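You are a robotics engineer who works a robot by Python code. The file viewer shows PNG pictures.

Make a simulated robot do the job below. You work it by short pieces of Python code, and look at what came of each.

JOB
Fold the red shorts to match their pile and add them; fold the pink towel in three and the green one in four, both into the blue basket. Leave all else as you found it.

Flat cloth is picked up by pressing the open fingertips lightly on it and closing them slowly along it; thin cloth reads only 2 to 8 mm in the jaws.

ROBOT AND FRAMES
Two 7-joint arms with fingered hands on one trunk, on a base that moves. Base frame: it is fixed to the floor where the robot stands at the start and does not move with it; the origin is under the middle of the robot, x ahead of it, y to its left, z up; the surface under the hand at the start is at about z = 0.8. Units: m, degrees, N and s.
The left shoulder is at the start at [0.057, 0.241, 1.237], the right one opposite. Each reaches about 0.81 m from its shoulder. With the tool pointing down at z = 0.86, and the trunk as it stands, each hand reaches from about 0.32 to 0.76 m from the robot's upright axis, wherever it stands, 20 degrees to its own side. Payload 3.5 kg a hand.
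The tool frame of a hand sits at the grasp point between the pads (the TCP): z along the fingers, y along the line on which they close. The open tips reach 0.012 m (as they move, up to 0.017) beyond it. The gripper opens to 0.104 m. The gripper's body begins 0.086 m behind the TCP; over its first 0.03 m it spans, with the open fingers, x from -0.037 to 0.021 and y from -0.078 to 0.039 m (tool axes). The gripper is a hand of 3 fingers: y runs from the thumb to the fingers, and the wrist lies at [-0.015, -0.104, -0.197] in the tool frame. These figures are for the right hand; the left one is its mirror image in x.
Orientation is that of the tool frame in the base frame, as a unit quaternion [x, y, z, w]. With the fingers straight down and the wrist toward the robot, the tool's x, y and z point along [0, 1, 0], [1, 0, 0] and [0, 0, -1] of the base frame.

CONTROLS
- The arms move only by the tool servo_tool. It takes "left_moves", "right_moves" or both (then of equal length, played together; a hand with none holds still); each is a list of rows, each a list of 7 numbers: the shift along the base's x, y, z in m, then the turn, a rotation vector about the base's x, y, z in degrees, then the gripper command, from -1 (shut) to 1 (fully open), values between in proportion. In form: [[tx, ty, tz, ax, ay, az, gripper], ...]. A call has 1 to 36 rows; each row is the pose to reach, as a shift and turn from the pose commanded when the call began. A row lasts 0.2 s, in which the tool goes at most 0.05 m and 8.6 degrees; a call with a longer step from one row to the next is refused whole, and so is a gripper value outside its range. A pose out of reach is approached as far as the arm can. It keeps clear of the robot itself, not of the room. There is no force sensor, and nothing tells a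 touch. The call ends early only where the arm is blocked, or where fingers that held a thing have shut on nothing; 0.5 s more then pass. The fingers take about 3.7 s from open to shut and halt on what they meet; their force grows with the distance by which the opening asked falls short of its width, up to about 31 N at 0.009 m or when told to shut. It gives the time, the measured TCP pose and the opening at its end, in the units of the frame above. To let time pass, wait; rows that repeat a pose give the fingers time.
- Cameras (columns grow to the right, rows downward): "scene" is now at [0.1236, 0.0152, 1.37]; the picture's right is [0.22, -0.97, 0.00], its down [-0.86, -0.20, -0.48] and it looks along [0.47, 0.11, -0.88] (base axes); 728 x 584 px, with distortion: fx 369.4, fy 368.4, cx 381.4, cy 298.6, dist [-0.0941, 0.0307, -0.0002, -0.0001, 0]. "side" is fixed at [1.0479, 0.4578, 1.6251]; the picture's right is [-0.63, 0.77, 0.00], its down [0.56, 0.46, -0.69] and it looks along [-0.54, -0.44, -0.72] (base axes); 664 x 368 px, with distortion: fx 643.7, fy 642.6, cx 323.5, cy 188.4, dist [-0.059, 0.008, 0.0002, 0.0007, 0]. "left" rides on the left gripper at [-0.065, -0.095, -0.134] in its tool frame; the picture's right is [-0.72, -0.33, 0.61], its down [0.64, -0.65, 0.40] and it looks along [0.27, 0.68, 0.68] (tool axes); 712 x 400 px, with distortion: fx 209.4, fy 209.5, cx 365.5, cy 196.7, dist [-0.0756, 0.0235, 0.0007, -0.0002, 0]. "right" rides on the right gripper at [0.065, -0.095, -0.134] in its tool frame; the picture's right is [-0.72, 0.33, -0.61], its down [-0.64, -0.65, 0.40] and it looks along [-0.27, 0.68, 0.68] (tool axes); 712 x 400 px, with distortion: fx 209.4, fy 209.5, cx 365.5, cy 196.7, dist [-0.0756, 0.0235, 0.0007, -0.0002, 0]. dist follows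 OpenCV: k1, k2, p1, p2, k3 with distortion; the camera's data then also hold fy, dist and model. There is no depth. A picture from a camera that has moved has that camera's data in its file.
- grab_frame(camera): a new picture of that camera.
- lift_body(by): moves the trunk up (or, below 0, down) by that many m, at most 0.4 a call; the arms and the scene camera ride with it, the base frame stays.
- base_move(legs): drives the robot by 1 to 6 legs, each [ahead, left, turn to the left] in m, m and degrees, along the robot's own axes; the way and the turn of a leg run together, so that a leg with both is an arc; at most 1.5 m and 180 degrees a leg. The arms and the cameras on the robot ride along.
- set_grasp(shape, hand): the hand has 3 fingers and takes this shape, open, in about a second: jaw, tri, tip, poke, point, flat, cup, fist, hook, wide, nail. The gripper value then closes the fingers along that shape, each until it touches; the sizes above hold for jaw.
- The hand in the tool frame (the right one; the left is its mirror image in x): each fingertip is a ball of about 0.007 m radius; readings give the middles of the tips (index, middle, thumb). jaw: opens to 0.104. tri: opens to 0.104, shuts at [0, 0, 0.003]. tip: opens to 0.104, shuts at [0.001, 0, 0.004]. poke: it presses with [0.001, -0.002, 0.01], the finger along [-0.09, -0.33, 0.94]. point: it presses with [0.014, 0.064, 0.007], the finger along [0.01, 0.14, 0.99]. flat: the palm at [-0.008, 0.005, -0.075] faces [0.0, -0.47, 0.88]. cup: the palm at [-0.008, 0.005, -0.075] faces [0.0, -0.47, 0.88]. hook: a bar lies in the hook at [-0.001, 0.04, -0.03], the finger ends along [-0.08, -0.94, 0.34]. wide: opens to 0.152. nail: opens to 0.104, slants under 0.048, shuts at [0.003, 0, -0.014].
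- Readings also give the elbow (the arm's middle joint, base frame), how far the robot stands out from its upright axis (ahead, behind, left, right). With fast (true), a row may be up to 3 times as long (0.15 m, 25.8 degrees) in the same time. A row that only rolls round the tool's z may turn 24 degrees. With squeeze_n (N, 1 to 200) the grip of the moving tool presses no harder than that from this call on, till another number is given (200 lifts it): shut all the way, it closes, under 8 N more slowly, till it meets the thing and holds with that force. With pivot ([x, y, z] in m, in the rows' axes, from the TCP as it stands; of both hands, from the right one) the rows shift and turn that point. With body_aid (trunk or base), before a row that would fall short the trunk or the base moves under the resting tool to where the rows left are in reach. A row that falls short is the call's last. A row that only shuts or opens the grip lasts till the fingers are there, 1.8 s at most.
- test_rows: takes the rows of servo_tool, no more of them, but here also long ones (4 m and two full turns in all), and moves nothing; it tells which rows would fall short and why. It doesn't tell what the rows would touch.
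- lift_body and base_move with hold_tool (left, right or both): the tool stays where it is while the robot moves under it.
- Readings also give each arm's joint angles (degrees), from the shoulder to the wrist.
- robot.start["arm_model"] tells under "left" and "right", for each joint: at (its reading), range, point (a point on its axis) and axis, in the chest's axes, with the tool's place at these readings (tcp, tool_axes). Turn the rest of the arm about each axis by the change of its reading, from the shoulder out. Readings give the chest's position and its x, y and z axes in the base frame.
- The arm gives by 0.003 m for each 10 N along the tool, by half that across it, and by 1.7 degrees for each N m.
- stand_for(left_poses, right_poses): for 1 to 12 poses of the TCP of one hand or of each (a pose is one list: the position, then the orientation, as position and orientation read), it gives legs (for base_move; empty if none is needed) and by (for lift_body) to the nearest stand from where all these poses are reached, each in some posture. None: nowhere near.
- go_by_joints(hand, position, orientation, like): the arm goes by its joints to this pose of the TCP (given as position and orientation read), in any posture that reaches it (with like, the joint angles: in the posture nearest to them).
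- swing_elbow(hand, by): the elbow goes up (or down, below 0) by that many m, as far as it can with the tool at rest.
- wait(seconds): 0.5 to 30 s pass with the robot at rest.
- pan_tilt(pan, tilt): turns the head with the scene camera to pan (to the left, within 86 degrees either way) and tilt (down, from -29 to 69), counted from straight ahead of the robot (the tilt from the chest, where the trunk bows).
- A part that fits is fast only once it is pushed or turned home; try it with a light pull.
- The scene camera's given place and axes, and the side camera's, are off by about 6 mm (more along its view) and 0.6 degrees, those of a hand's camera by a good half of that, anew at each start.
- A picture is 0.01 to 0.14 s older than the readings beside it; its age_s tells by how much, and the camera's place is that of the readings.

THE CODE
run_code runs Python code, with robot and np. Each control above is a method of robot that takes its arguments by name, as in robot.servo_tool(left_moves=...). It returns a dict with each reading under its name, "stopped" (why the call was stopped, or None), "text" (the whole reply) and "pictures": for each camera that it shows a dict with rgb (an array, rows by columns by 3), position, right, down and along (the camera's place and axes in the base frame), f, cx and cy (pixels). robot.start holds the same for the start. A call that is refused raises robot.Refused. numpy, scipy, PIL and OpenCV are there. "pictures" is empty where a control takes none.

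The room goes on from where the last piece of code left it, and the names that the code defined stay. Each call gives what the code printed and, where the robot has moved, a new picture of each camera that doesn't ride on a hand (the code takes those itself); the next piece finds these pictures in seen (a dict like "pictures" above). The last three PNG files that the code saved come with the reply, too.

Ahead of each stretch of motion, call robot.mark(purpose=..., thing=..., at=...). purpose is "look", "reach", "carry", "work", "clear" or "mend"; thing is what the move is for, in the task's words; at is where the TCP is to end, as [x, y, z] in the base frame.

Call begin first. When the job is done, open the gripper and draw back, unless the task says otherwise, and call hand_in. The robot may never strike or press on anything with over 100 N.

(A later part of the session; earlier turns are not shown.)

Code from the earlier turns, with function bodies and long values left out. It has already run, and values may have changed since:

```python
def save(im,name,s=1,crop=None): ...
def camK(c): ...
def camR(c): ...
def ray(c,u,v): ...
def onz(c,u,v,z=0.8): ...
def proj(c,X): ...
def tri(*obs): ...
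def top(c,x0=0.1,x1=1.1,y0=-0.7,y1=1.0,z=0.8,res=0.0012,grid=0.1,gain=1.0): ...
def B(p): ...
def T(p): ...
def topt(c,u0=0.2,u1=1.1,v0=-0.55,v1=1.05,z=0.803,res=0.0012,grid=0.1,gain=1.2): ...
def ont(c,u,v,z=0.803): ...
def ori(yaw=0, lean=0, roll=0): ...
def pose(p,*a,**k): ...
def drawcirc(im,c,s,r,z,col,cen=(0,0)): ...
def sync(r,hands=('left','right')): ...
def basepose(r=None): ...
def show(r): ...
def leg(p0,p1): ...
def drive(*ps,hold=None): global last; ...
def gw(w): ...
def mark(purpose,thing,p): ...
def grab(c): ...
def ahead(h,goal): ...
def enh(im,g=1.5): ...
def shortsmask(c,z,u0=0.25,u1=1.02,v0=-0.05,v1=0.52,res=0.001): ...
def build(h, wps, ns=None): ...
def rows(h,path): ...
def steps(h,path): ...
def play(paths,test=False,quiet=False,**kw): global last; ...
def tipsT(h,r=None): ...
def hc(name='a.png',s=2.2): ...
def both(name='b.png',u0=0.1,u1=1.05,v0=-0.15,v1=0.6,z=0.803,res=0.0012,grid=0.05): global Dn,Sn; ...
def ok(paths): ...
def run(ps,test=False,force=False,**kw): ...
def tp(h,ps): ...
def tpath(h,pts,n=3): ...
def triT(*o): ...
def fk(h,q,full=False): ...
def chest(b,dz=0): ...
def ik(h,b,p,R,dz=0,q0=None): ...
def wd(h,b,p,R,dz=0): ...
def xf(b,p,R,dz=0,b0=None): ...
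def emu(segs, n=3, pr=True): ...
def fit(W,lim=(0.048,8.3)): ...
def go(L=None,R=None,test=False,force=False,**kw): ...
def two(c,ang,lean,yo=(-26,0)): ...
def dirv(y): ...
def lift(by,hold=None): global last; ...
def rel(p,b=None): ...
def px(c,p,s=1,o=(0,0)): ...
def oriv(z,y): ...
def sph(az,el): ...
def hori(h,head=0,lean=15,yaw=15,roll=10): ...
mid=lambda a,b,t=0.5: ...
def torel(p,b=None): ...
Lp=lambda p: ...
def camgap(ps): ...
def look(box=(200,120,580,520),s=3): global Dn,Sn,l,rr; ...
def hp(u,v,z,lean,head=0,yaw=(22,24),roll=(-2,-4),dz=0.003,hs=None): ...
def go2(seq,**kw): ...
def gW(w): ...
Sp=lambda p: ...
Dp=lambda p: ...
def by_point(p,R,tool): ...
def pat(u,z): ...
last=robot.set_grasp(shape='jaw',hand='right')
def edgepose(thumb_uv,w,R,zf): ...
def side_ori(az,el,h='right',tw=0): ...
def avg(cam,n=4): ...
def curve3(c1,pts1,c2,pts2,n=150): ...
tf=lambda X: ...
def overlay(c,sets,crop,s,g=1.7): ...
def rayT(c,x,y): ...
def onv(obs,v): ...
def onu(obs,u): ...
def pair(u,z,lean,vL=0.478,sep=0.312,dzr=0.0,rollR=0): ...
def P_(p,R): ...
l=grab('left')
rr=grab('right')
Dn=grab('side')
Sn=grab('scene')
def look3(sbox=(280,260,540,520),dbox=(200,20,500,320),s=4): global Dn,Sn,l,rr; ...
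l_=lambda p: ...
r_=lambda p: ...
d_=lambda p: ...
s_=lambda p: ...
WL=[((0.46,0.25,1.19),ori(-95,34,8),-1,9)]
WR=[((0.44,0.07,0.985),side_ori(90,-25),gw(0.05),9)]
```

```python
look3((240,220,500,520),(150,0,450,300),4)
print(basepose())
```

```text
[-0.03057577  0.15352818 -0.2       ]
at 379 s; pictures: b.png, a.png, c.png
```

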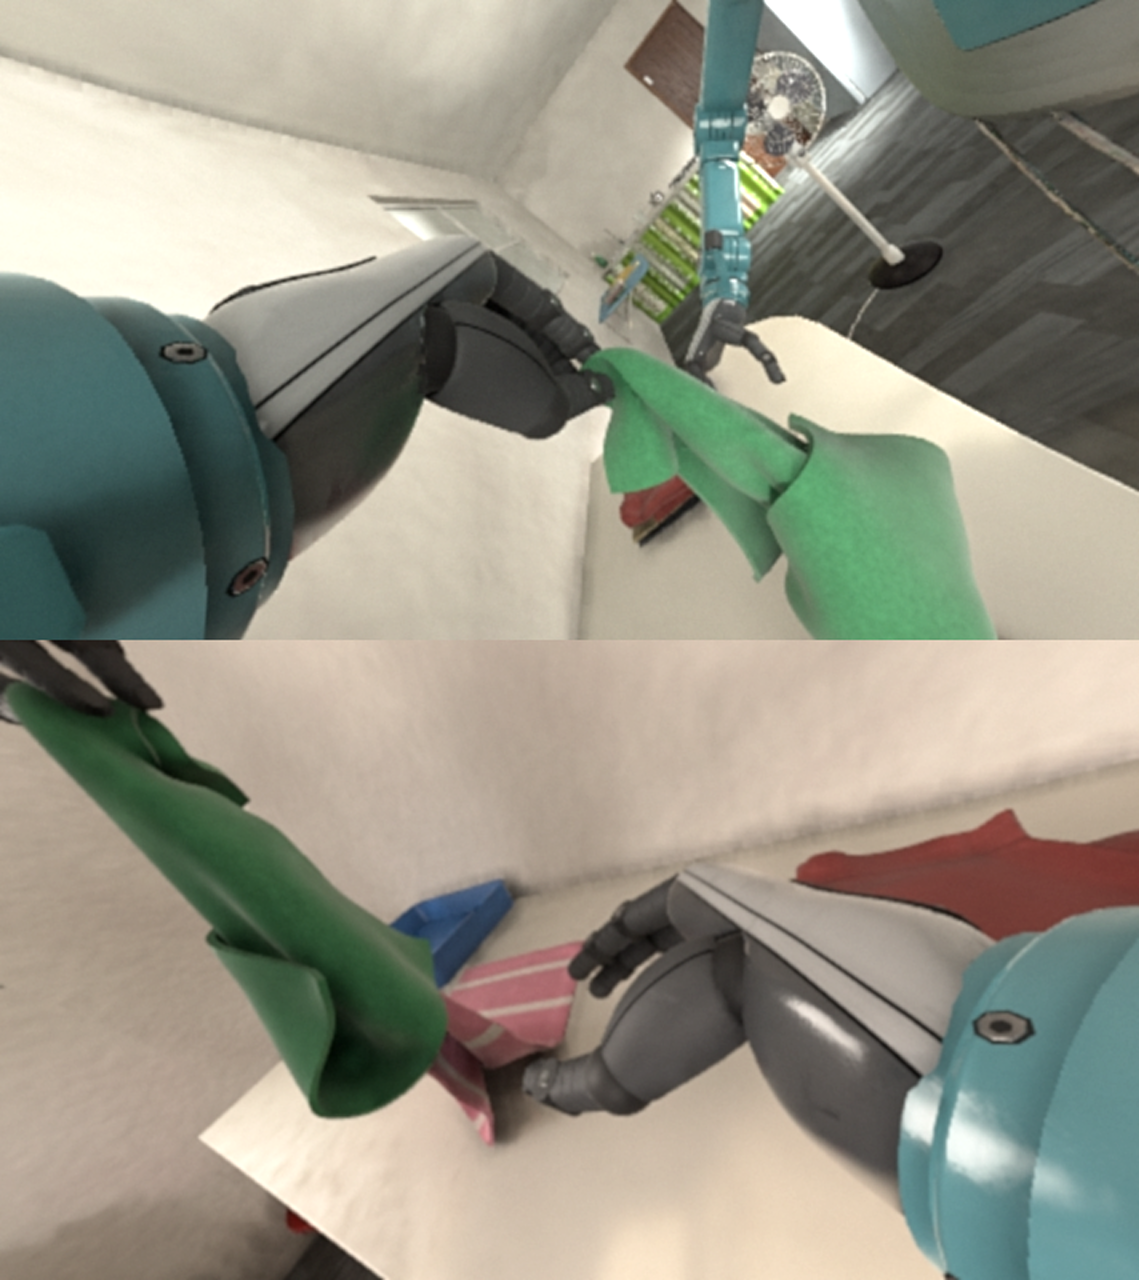

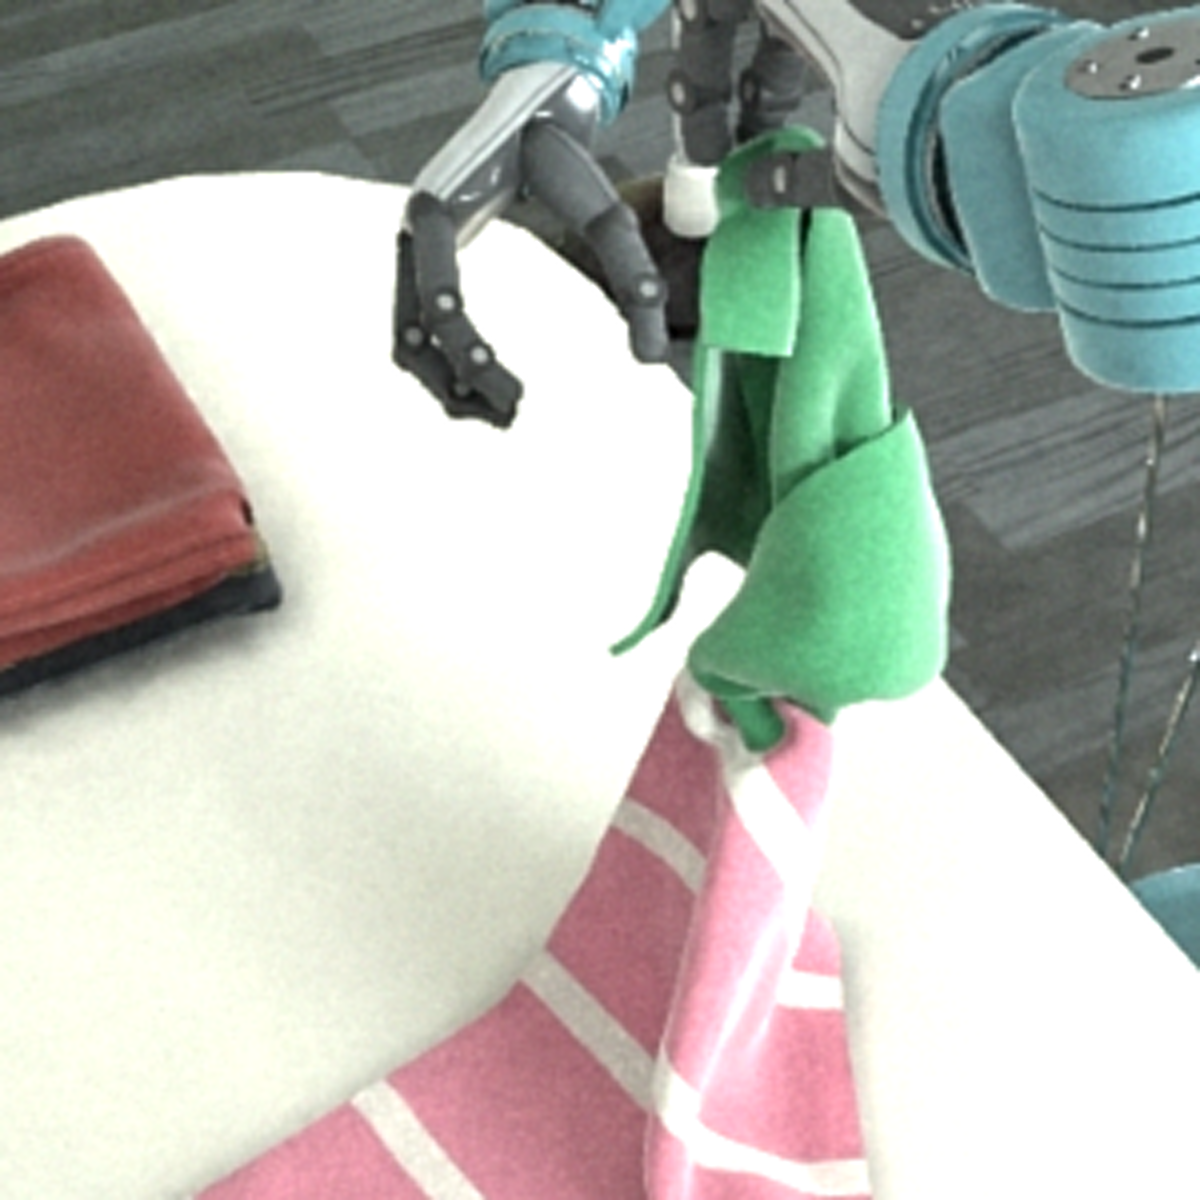

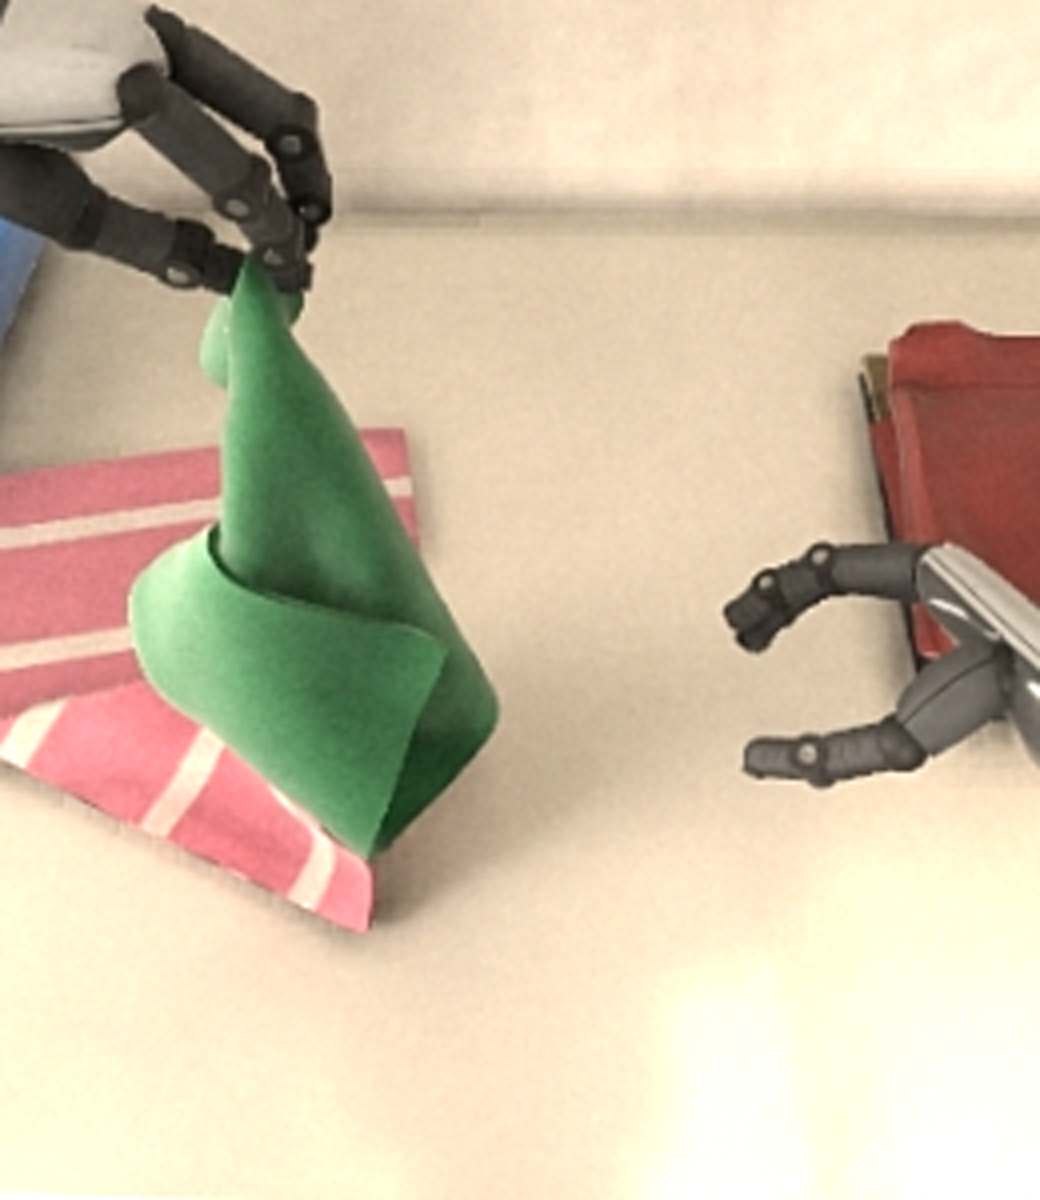

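```python
print('G3',triT(px(Dn,(612,652),4,(150,0)),px(l,(757,580),1.6)))
print('G3',triT(px(Dn,(612,652),4,(150,0)),px(rr,(430,940-640),1.6)))
print('G3',triT(px(Dn,(612,652),4,(150,0)),px(rr,(430,940-640),1.6),px(l,(757,580),1.6)))
print('G4',triT(px(Sn,(447,650),4,(240,220)),px(rr,(322,975-640),1.6)))
print('cuff top',triT(px(Sn,(218,525),4,(240,220)),px(Dn,(910,410),4,(150,0))))
print('tab',triT(px(Dn,(793,356),4,(150,0)),px(l,(612,492),1.6)))
print('tab2',triT(px(Dn,(700,345),4,(150,0)),px(l,(678,475),1.6)))
save(enh(l['rgb'],1.3),'a.png',4,(350,190,650,400))
save(enh(rr['rgb'],1.8),'b.png',3.5,(0,0,340,340))
save(enh(Dn['rgb'],1.2),'c.png',7,(285,15,400,210))
```

```text
G3 (array([0.5109, 0.2359, 0.9983]), array([0.0034, 0.0034]))
G3 (array([0.5125, 0.2413, 1.0072]), array([0.0027, 0.0027]))
G3 (array([0.5104, 0.2412, 1.0052]), array([0.0046, 0.0023, 0.0046]))
G4 (array([0.4106, 0.1962, 1.0513]), array([0.0031, 0.0031]))
cuff top (array([0.4225, 0.2757, 1.1038]), array([0.0001, 0.0001]))
tab (array([0.4782, 0.2926, 1.16  ]), array([0.0024, 0.0024]))
tab2 (array([0.4772, 0.2389, 1.1156]), array([0.0079, 0.0079]))
at 379 s; pictures: a.png, b.png, c.png
```

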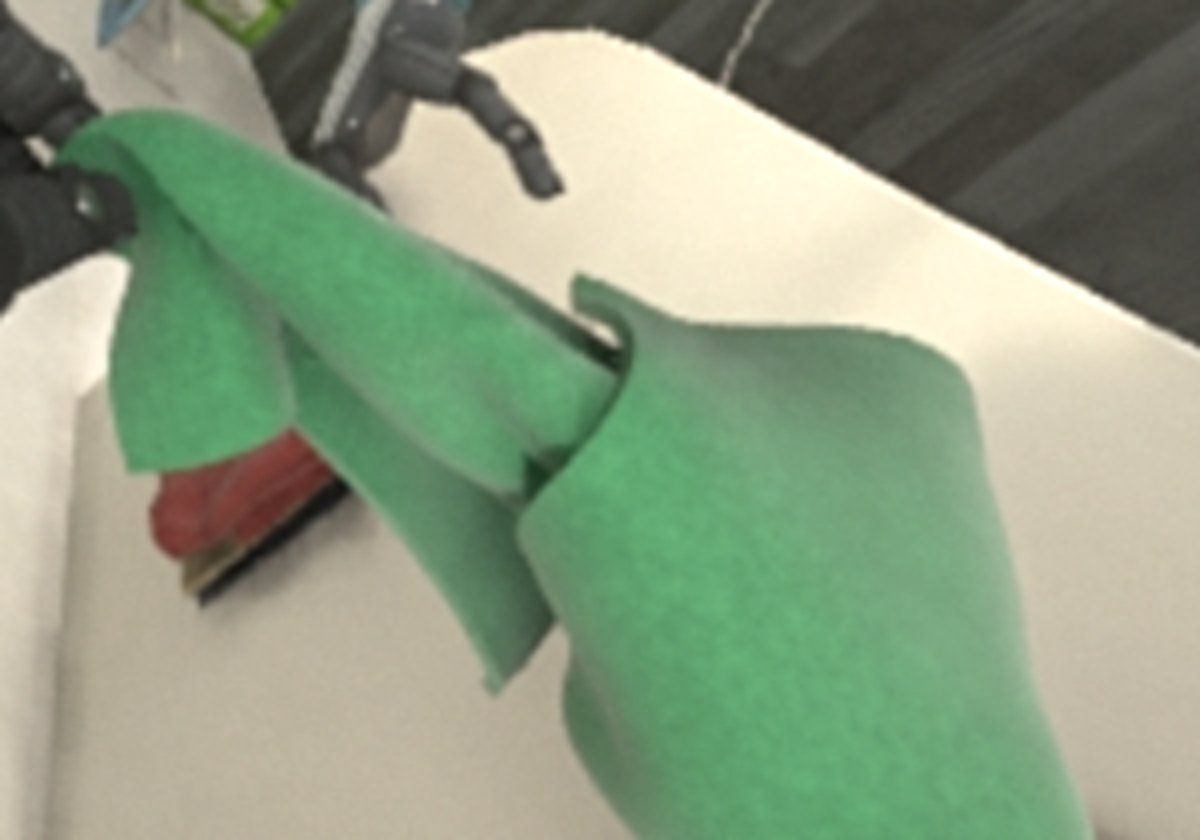

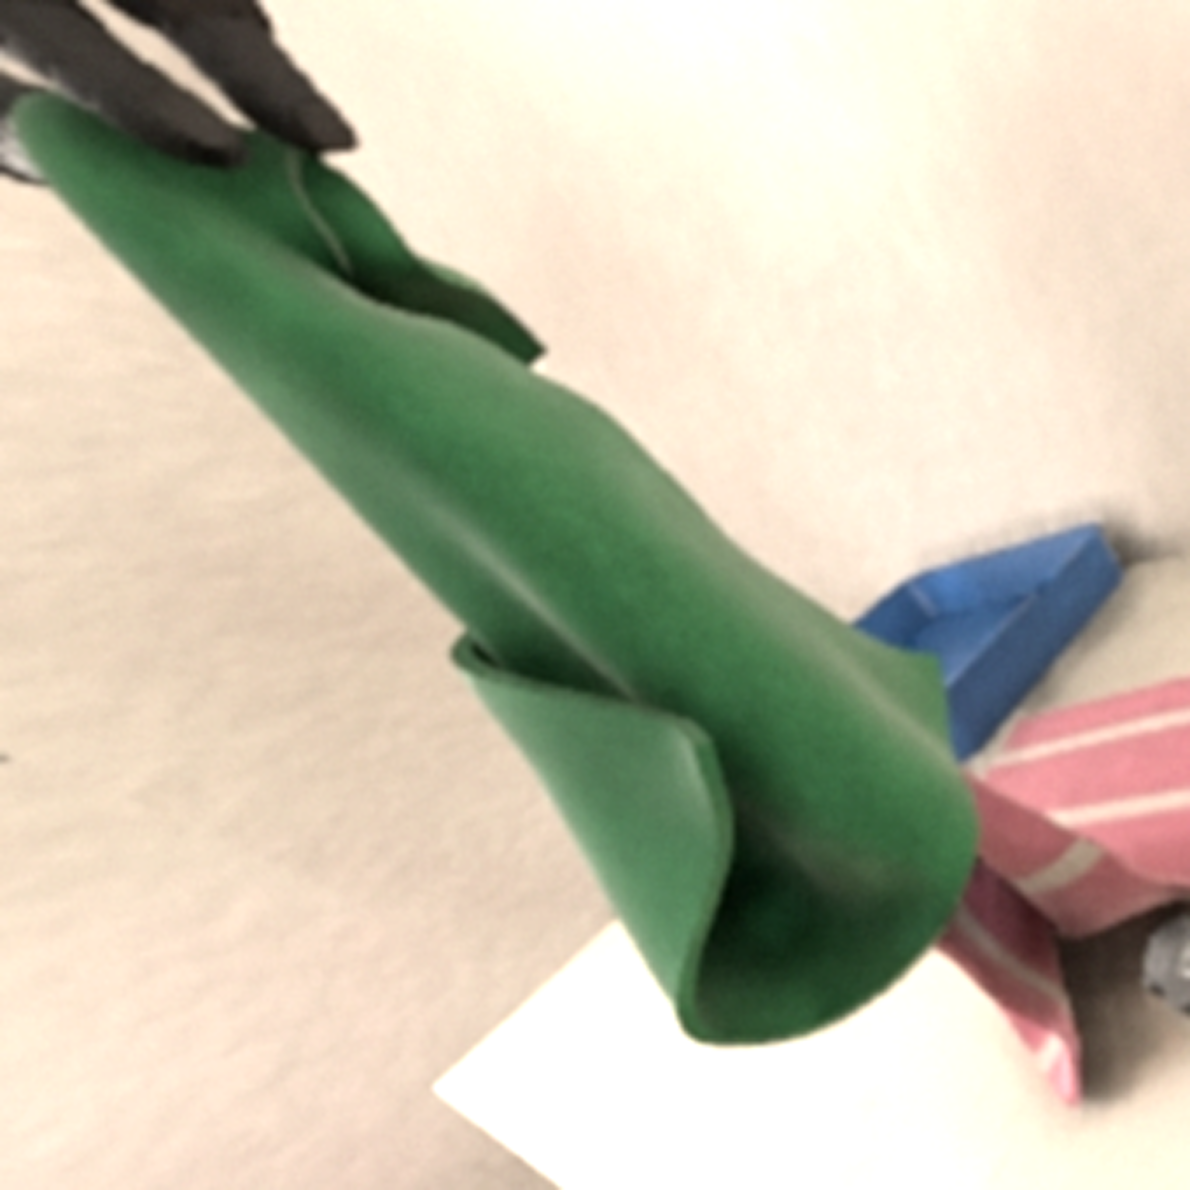

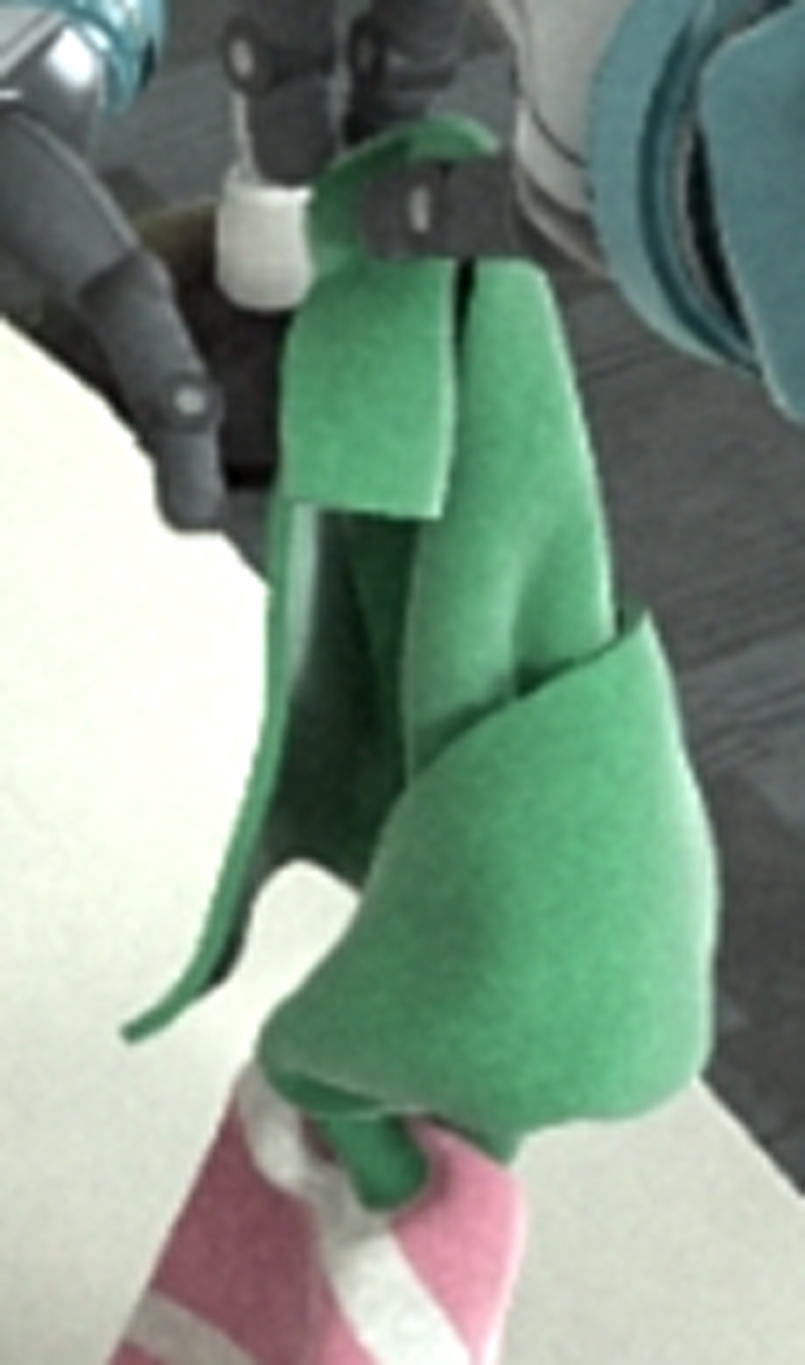

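```python
save(enh(Sn['rgb'],1.5),'c.png',8,(260,320,390,460))
save(enh(rr['rgb'],2.2),'b.png',7,(110,150,300,320))
```

```text
at 379 s; pictures: c.png, b.png
```

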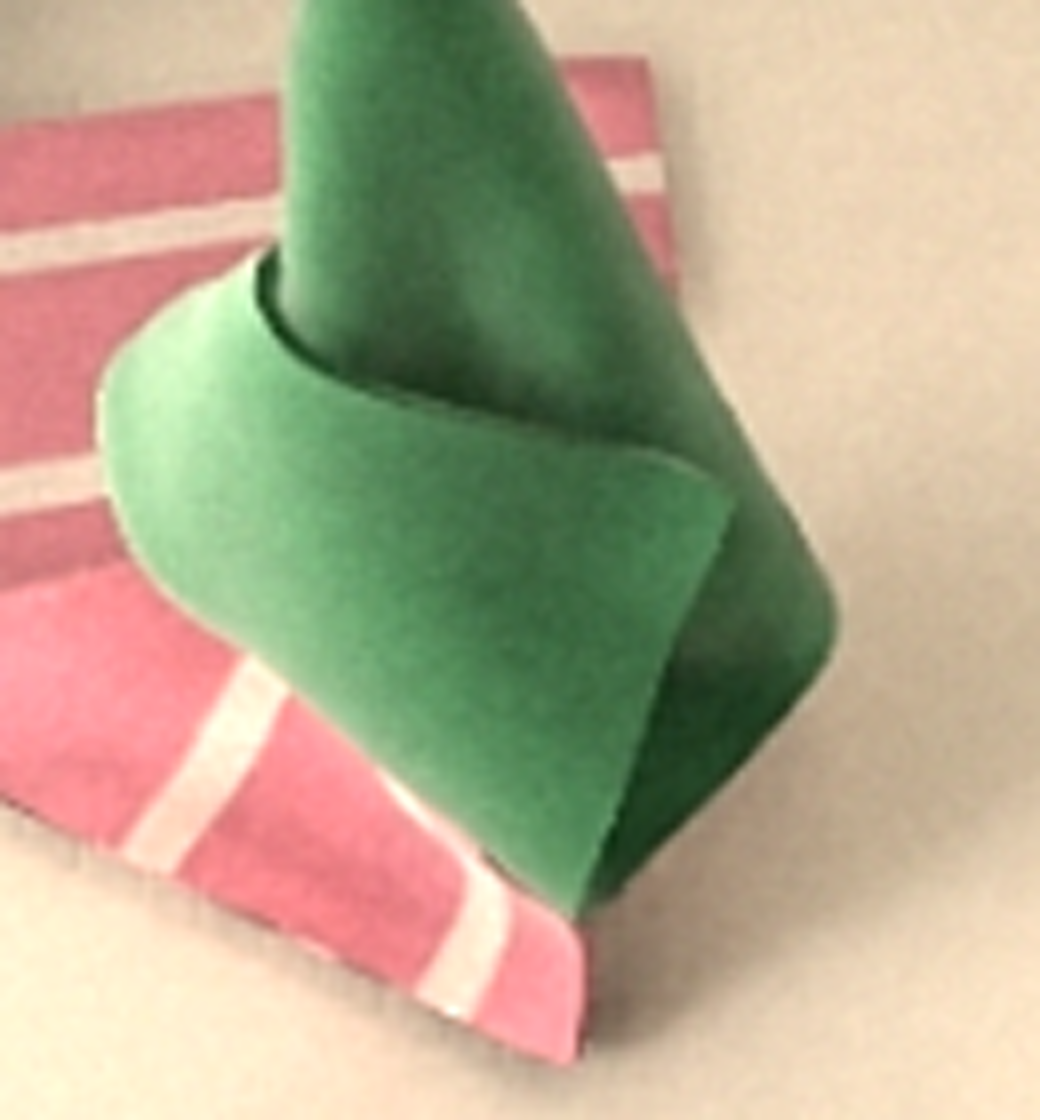

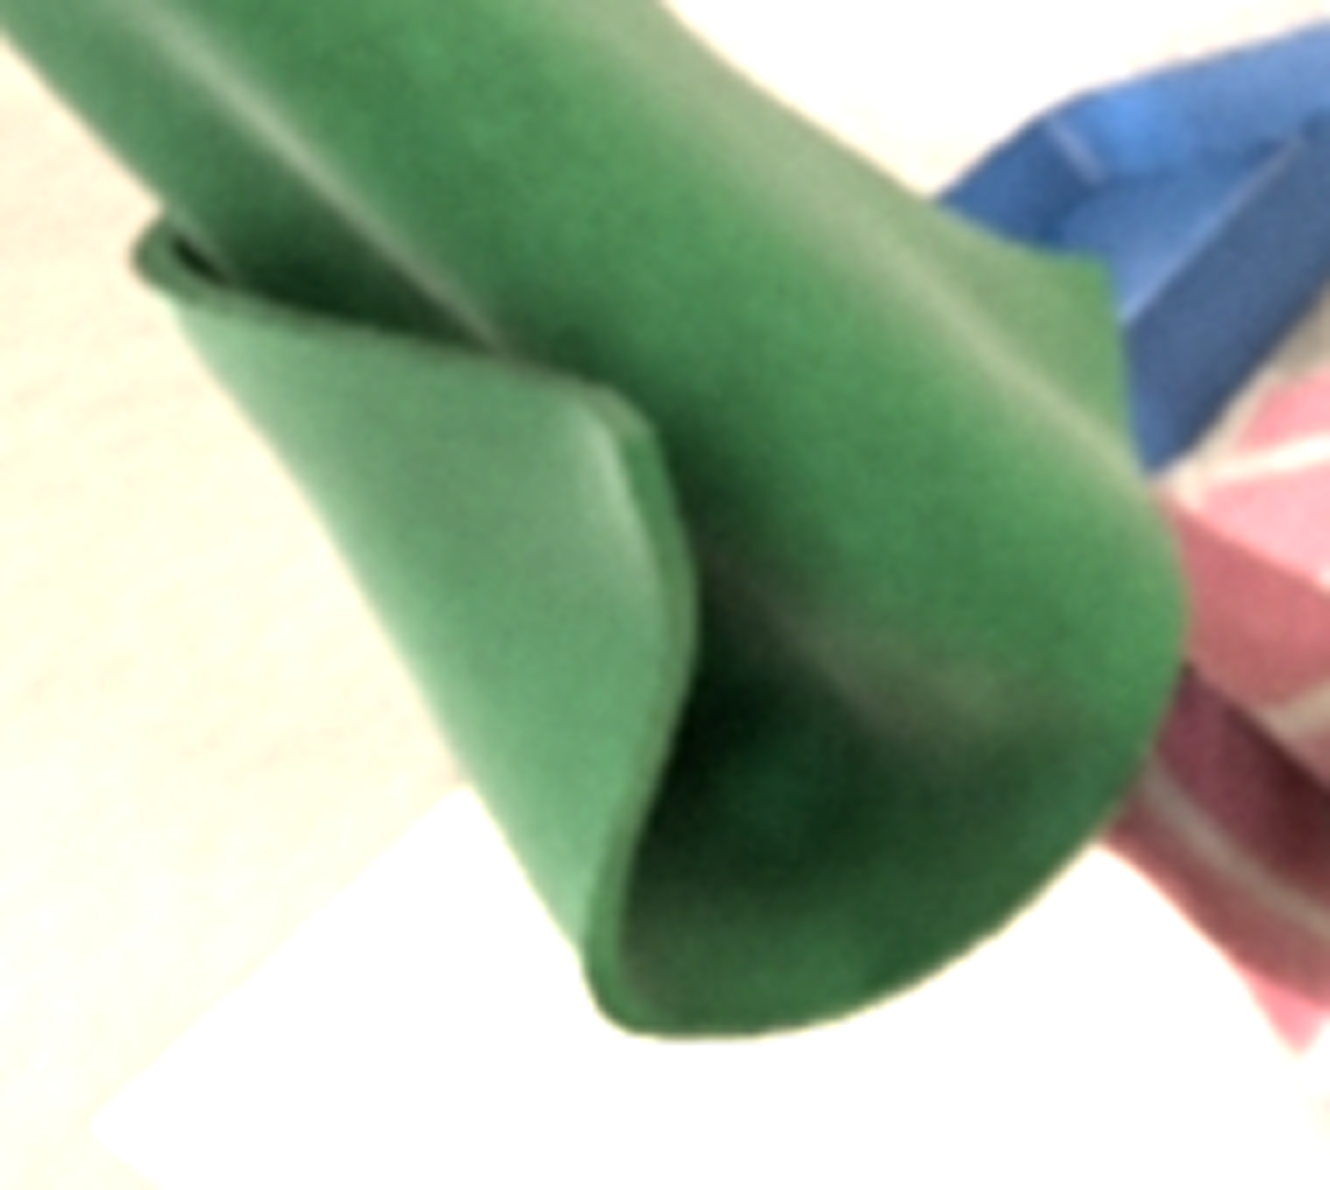

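```python
fS=lambda p:px(Sn,p,8,(260,320)); fR=lambda p:px(rr,p,7,(110,150))
print(T(Sn['position']),T(rr['position']))
e1=curve3(fS,[(260,290),(330,380),(450,415),(560,440),(660,452),(735,497)],fR,[(140,250),(200,295),(350,330),(500,365),(600,390),(650,440),(680,540),(690,620)])
print()
e2=curve3(fS,[(735,497),(700,580),(660,680),(620,800),(578,912)],fR,[(650,440),(680,540),(690,620),(665,740),(630,830),(600,920),(600,1000),(640,1035)])
print()
e3=curve3(fS,[(620,890),(700,800),(780,710),(835,630)],fR,[(640,1035),(800,1020),(950,965),(1100,840),(1160,740),(1185,620),(1150,480)])
```

```text
[0.08707669 0.15185829 1.5067    ] [ 0.34528871 -0.02380013  1.1003    ]
(260, 290) -> [140. 250.] [0.4134 0.2786 1.0981] [0.0038 0.0038]
(330, 380) -> [346. 329.] [0.417  0.2697 1.0738] [0. 0.]
(450, 415) -> [604. 394.] [0.4294 0.2526 1.0469] [0.0001 0.0001]
(560, 440) -> [618. 408.] [0.4226 0.2306 1.0484] [0.0001 0.0001]
(660, 452) -> [616. 406.] [0.4167 0.2108 1.0529] [0. 0.]
(735, 497) -> [656. 461.] [0.4107 0.1968 1.0472] [0.0001 0.0001]

(735, 497) -> [657. 463.] [0.4107 0.1968 1.0471] [0. 0.]
(700, 580) -> [686. 592.] [0.4034 0.2039 1.0303] [0.0001 0.0001]
(660, 680) -> [667. 730.] [0.3906 0.2116 1.0161] [0.0001 0.0001]
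(620, 800) -> [609. 893.] [0.3724 0.2187 1.0035] [0. 0.]
(578, 912) -> [ 640. 1035.] [0.3611 0.2277 0.9819] [0.0005 0.0005]

(620, 890) -> [ 807. 1017.] [0.3737 0.222  0.966 ] [0. 0.]
(700, 800) -> [1012.  913.] [0.3994 0.2085 0.9559] [0. 0.]
(780, 710) -> [1121.  806.] [0.4176 0.1927 0.9612] [0.0001 0.0001]
(835, 630) -> [1167.  708.] [0.4296 0.1812 0.9723] [0.0002 0.0002]
at 379 s; pictures: none, as the robot has not moved
```

```python
print({k:last[k] for k in last if k not in('text','pictures')})
mark('carry','green towel',(0.26,0.04,1.12))
r=go(L=[((0.41,0.20,1.12),None,None,8)],R=[((0.42,-0.06,1.0),None,None,8)])
drive((-0.18,-0.006,0))
look3((220,200,520,540),(120,0,440,300),3.5)
```

```text
{'stopped': None, 't': 378.6, 'left_position': [0.521, 0.0582, 1.1893], 'left_orientation': [0.931, -0.206, -0.004, 0.3], 'left_width': 0.0038, 'left_shape': 'jaw', 'left_fingertips': [[-0.0051, 0.0098, 0.004], [0.0123, 0.0096, 0.0029], [-0.0023, -0.0061, 0.0012]], 'left_joint angles': [102.7, 44.6, -116.2, 84.8, 0.2, 48.7, 75.0], 'left_elbow': [0.44, 0.453, 1.376], 'right_position': [0.4339, -0.1017, 0.9848], 'right_orientation': [0.7, 0.472, 0.444, -0.3], 'right_width': 0.0497, 'right_shape': 'jaw', 'right_fingertips': [[0.0058, 0.0321, 0.0036], [-0.0113, 0.0319, 0.0044], [-0.0001, -0.0328, 0.0024]], 'right_joint angles': [40.2, 46.6, -74.4, 92.7, -4.3, 2.5, 130.9], 'right_elbow': [0.03, -0.324, 1.172], "left joints allow a turn about the tool's z of": [360.0, -250.0], "right joints allow a turn about the tool's z of": [60.0, -80.0], 'trunk travel left (down, up)': [-0.443, 0.311], 'robot x, y, heading': [0.0297, 0.1537, -22.4], 'stands out': [0.54, 0.24, 0.51, 0.51], 'chest position': [0.0434, 0.1462, 1.3479], 'chest axes': [[0.9254, -0.3767, -0.0423], [0.3771, 0.9262,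 0.0], [0.0392, -0.016, 0.9991]], 'head pan, tilt': [0.0, 42.1]}
t 381.3 stopped None base [-0.031  0.154 -0.2  ] chest [-0.015  0.152  1.349]
  left [0.41   0.2009 1.1193] w 0.0038 q [93.1, 44.0, -114.7, 96.6, 0.2, 33.4, 67.1] elb [0.24 0.58 1.34]
  right [ 0.4203 -0.0606  1.0007] w 0.0497 q [32.7, 62.6, -65.2, 91.6, -8.0, 20.2, 136.0] elb [ 0.1  -0.34  1.21]
t 383.8 stopped None base [-0.18  -0.006  0.1  ] chest [-0.164 -0.007  1.349]
  left [0.2614 0.0442 1.1202] w 0.0038 q [93.3, 44.1, -114.7, 96.8, 0.2, 33.4, 67.2] elb [0.09 0.43 1.34]
  right [ 0.2731 -0.2168  0.9998] w 0.0497 q [32.7, 62.5, -65.2, 91.5, -8.1, 20.2, 136.1] elb [-0.05 -0.5   1.21]
at 386 s; pictures: scene, side, b.png, a.png, c.png
```

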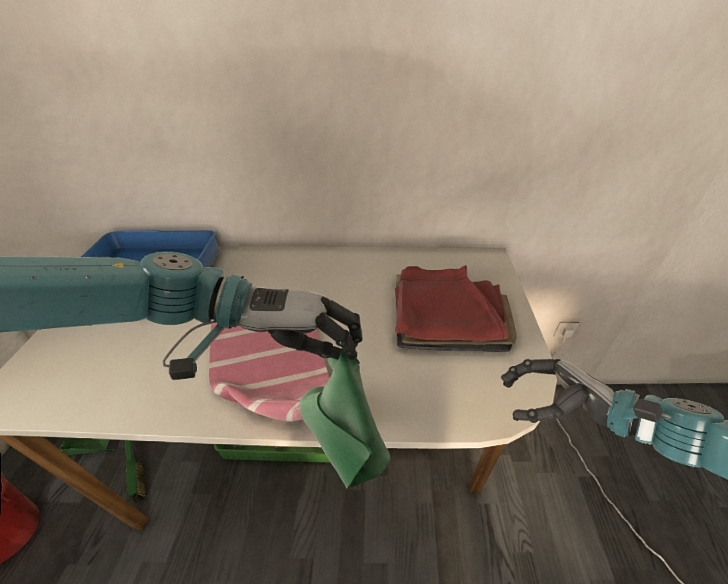

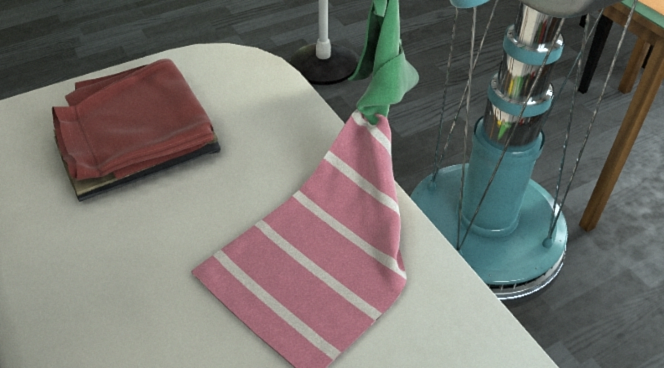

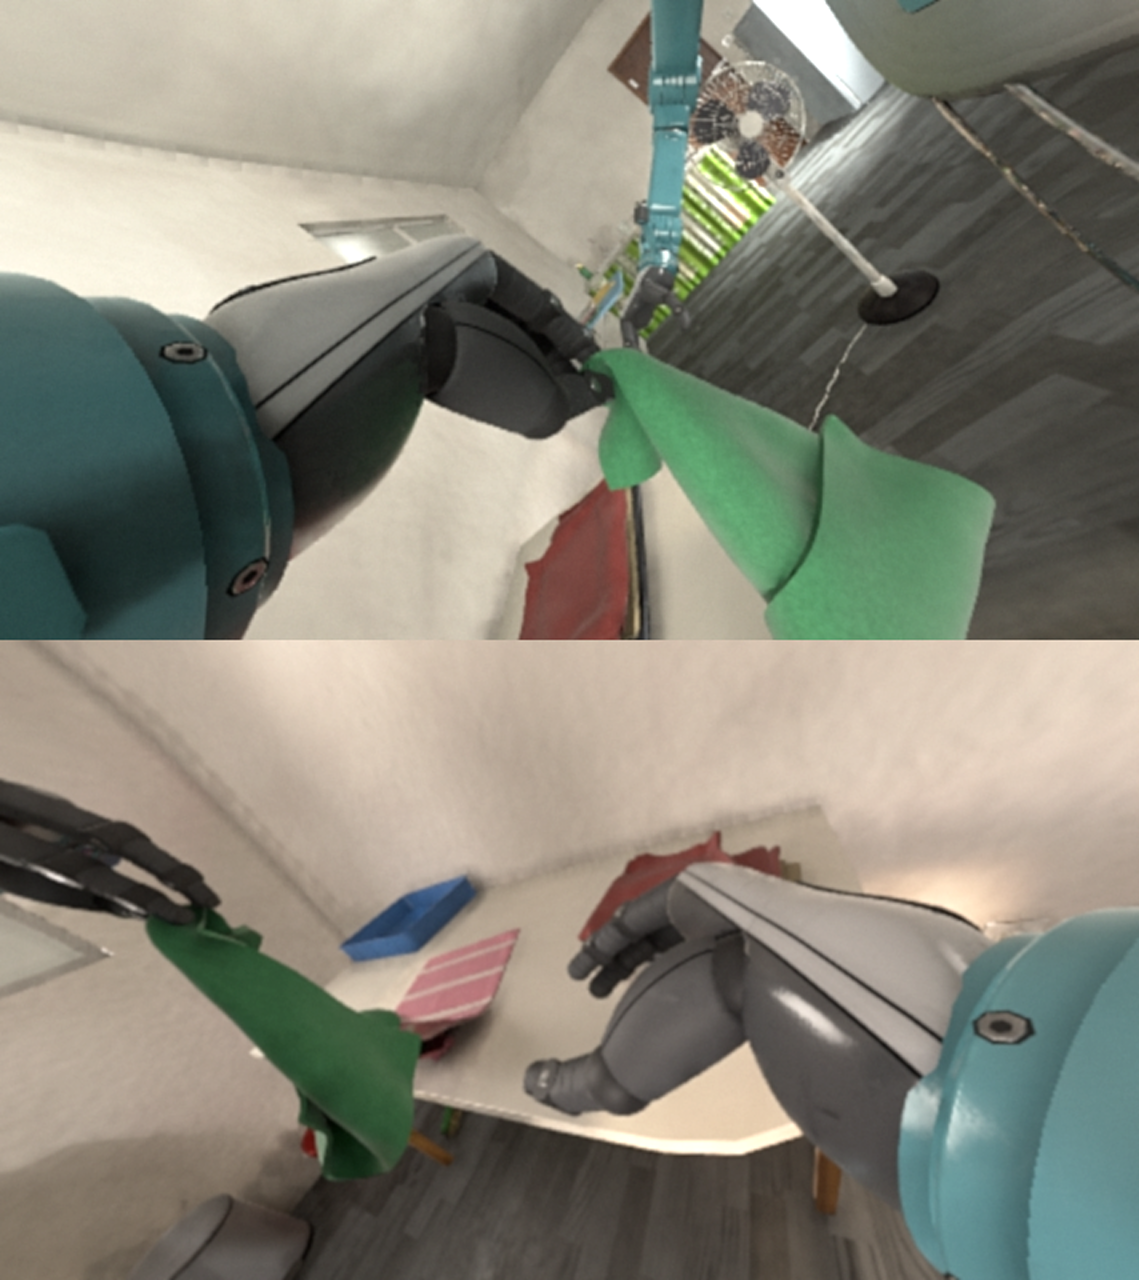

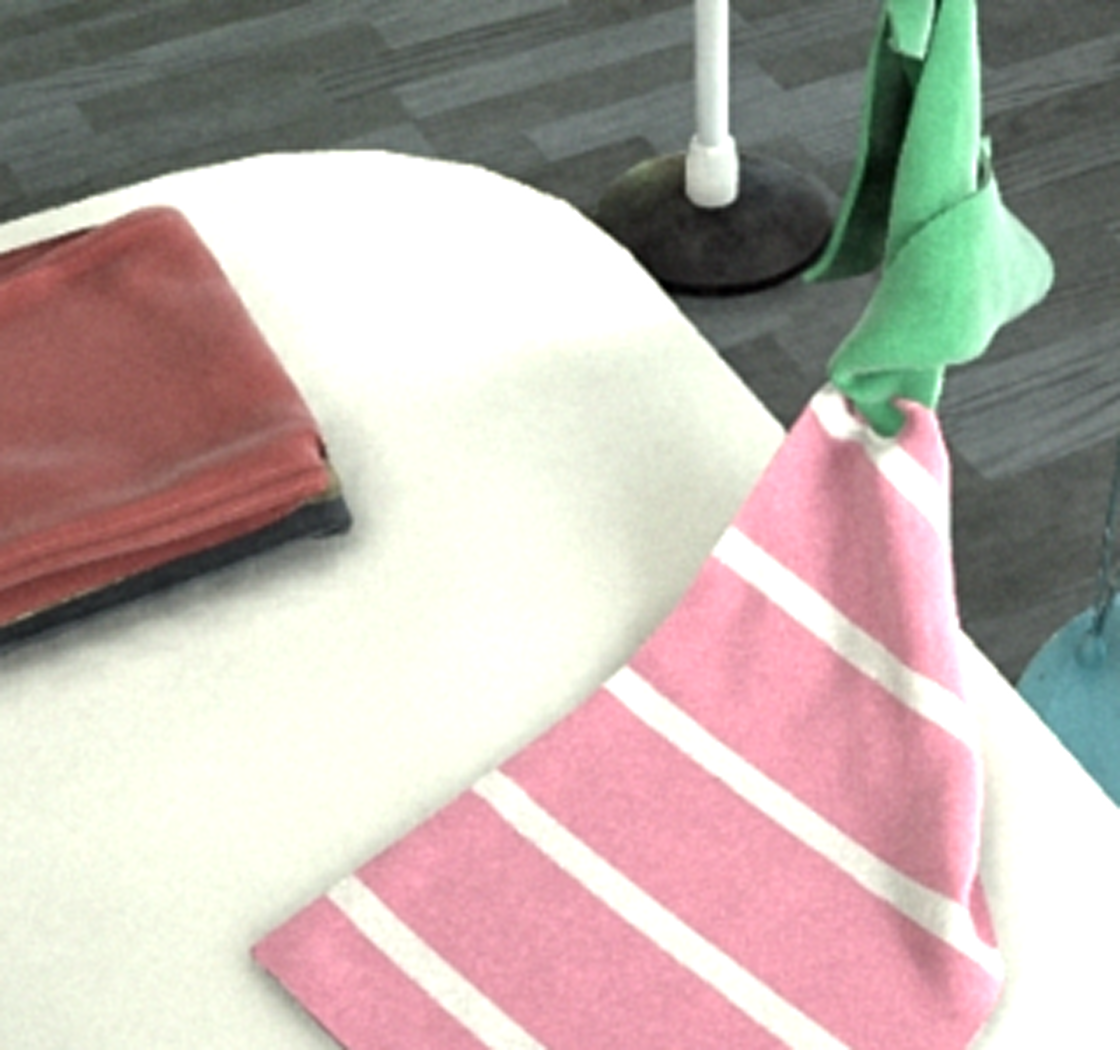

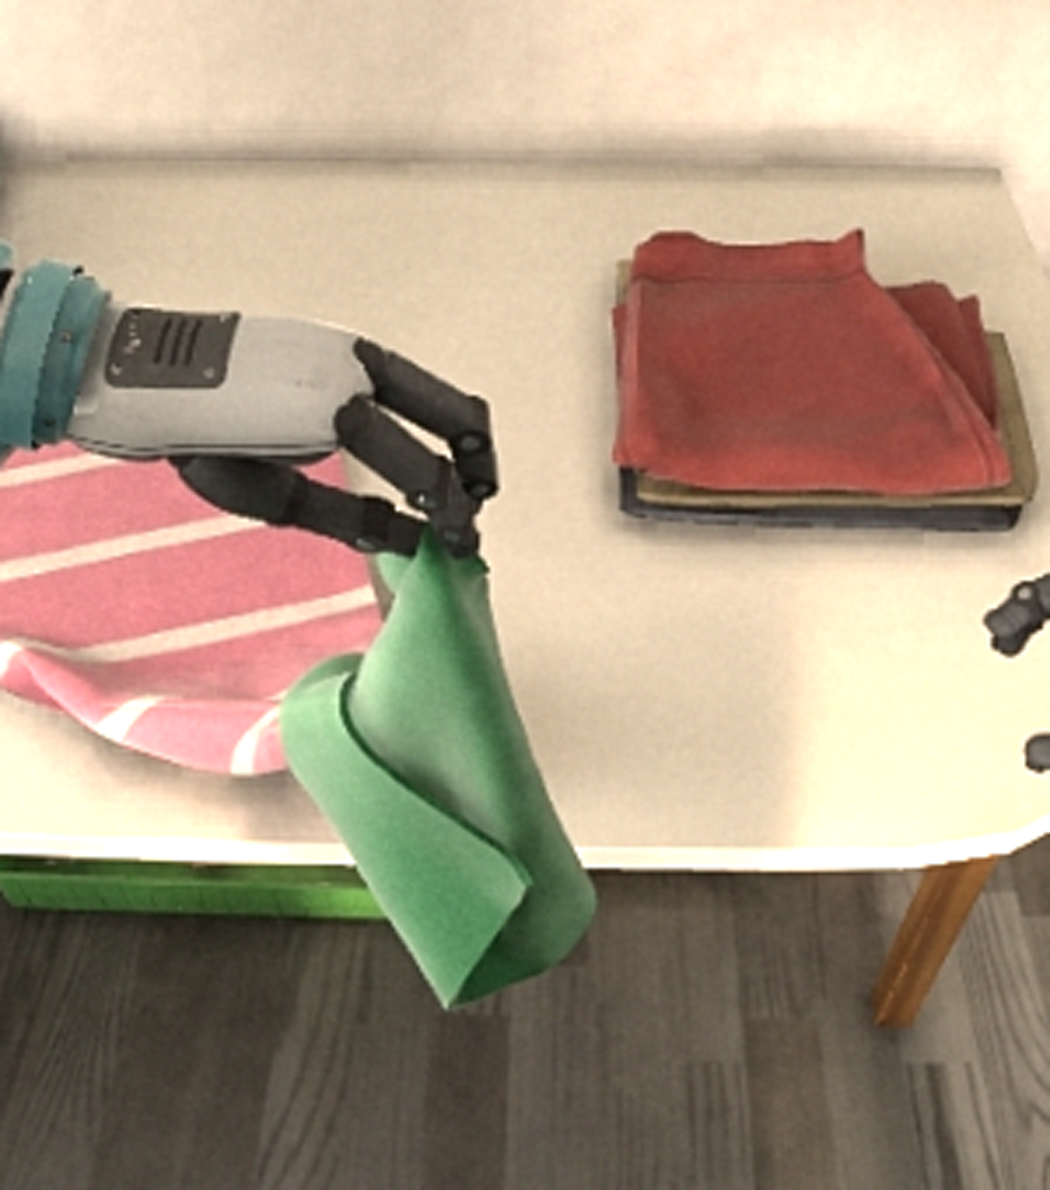

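```python
save(enh(rr['rgb'],2.2),'b.png',5,(70,150,310,350))
save(enh(Dn['rgb'],1.3),'a.png',8,(330,0,440,140))
save(enh(Sn['rgb'],1.5),'c.png',7,(280,330,410,500))
```

```text
at 386 s; pictures: b.png, a.png, c.png
```

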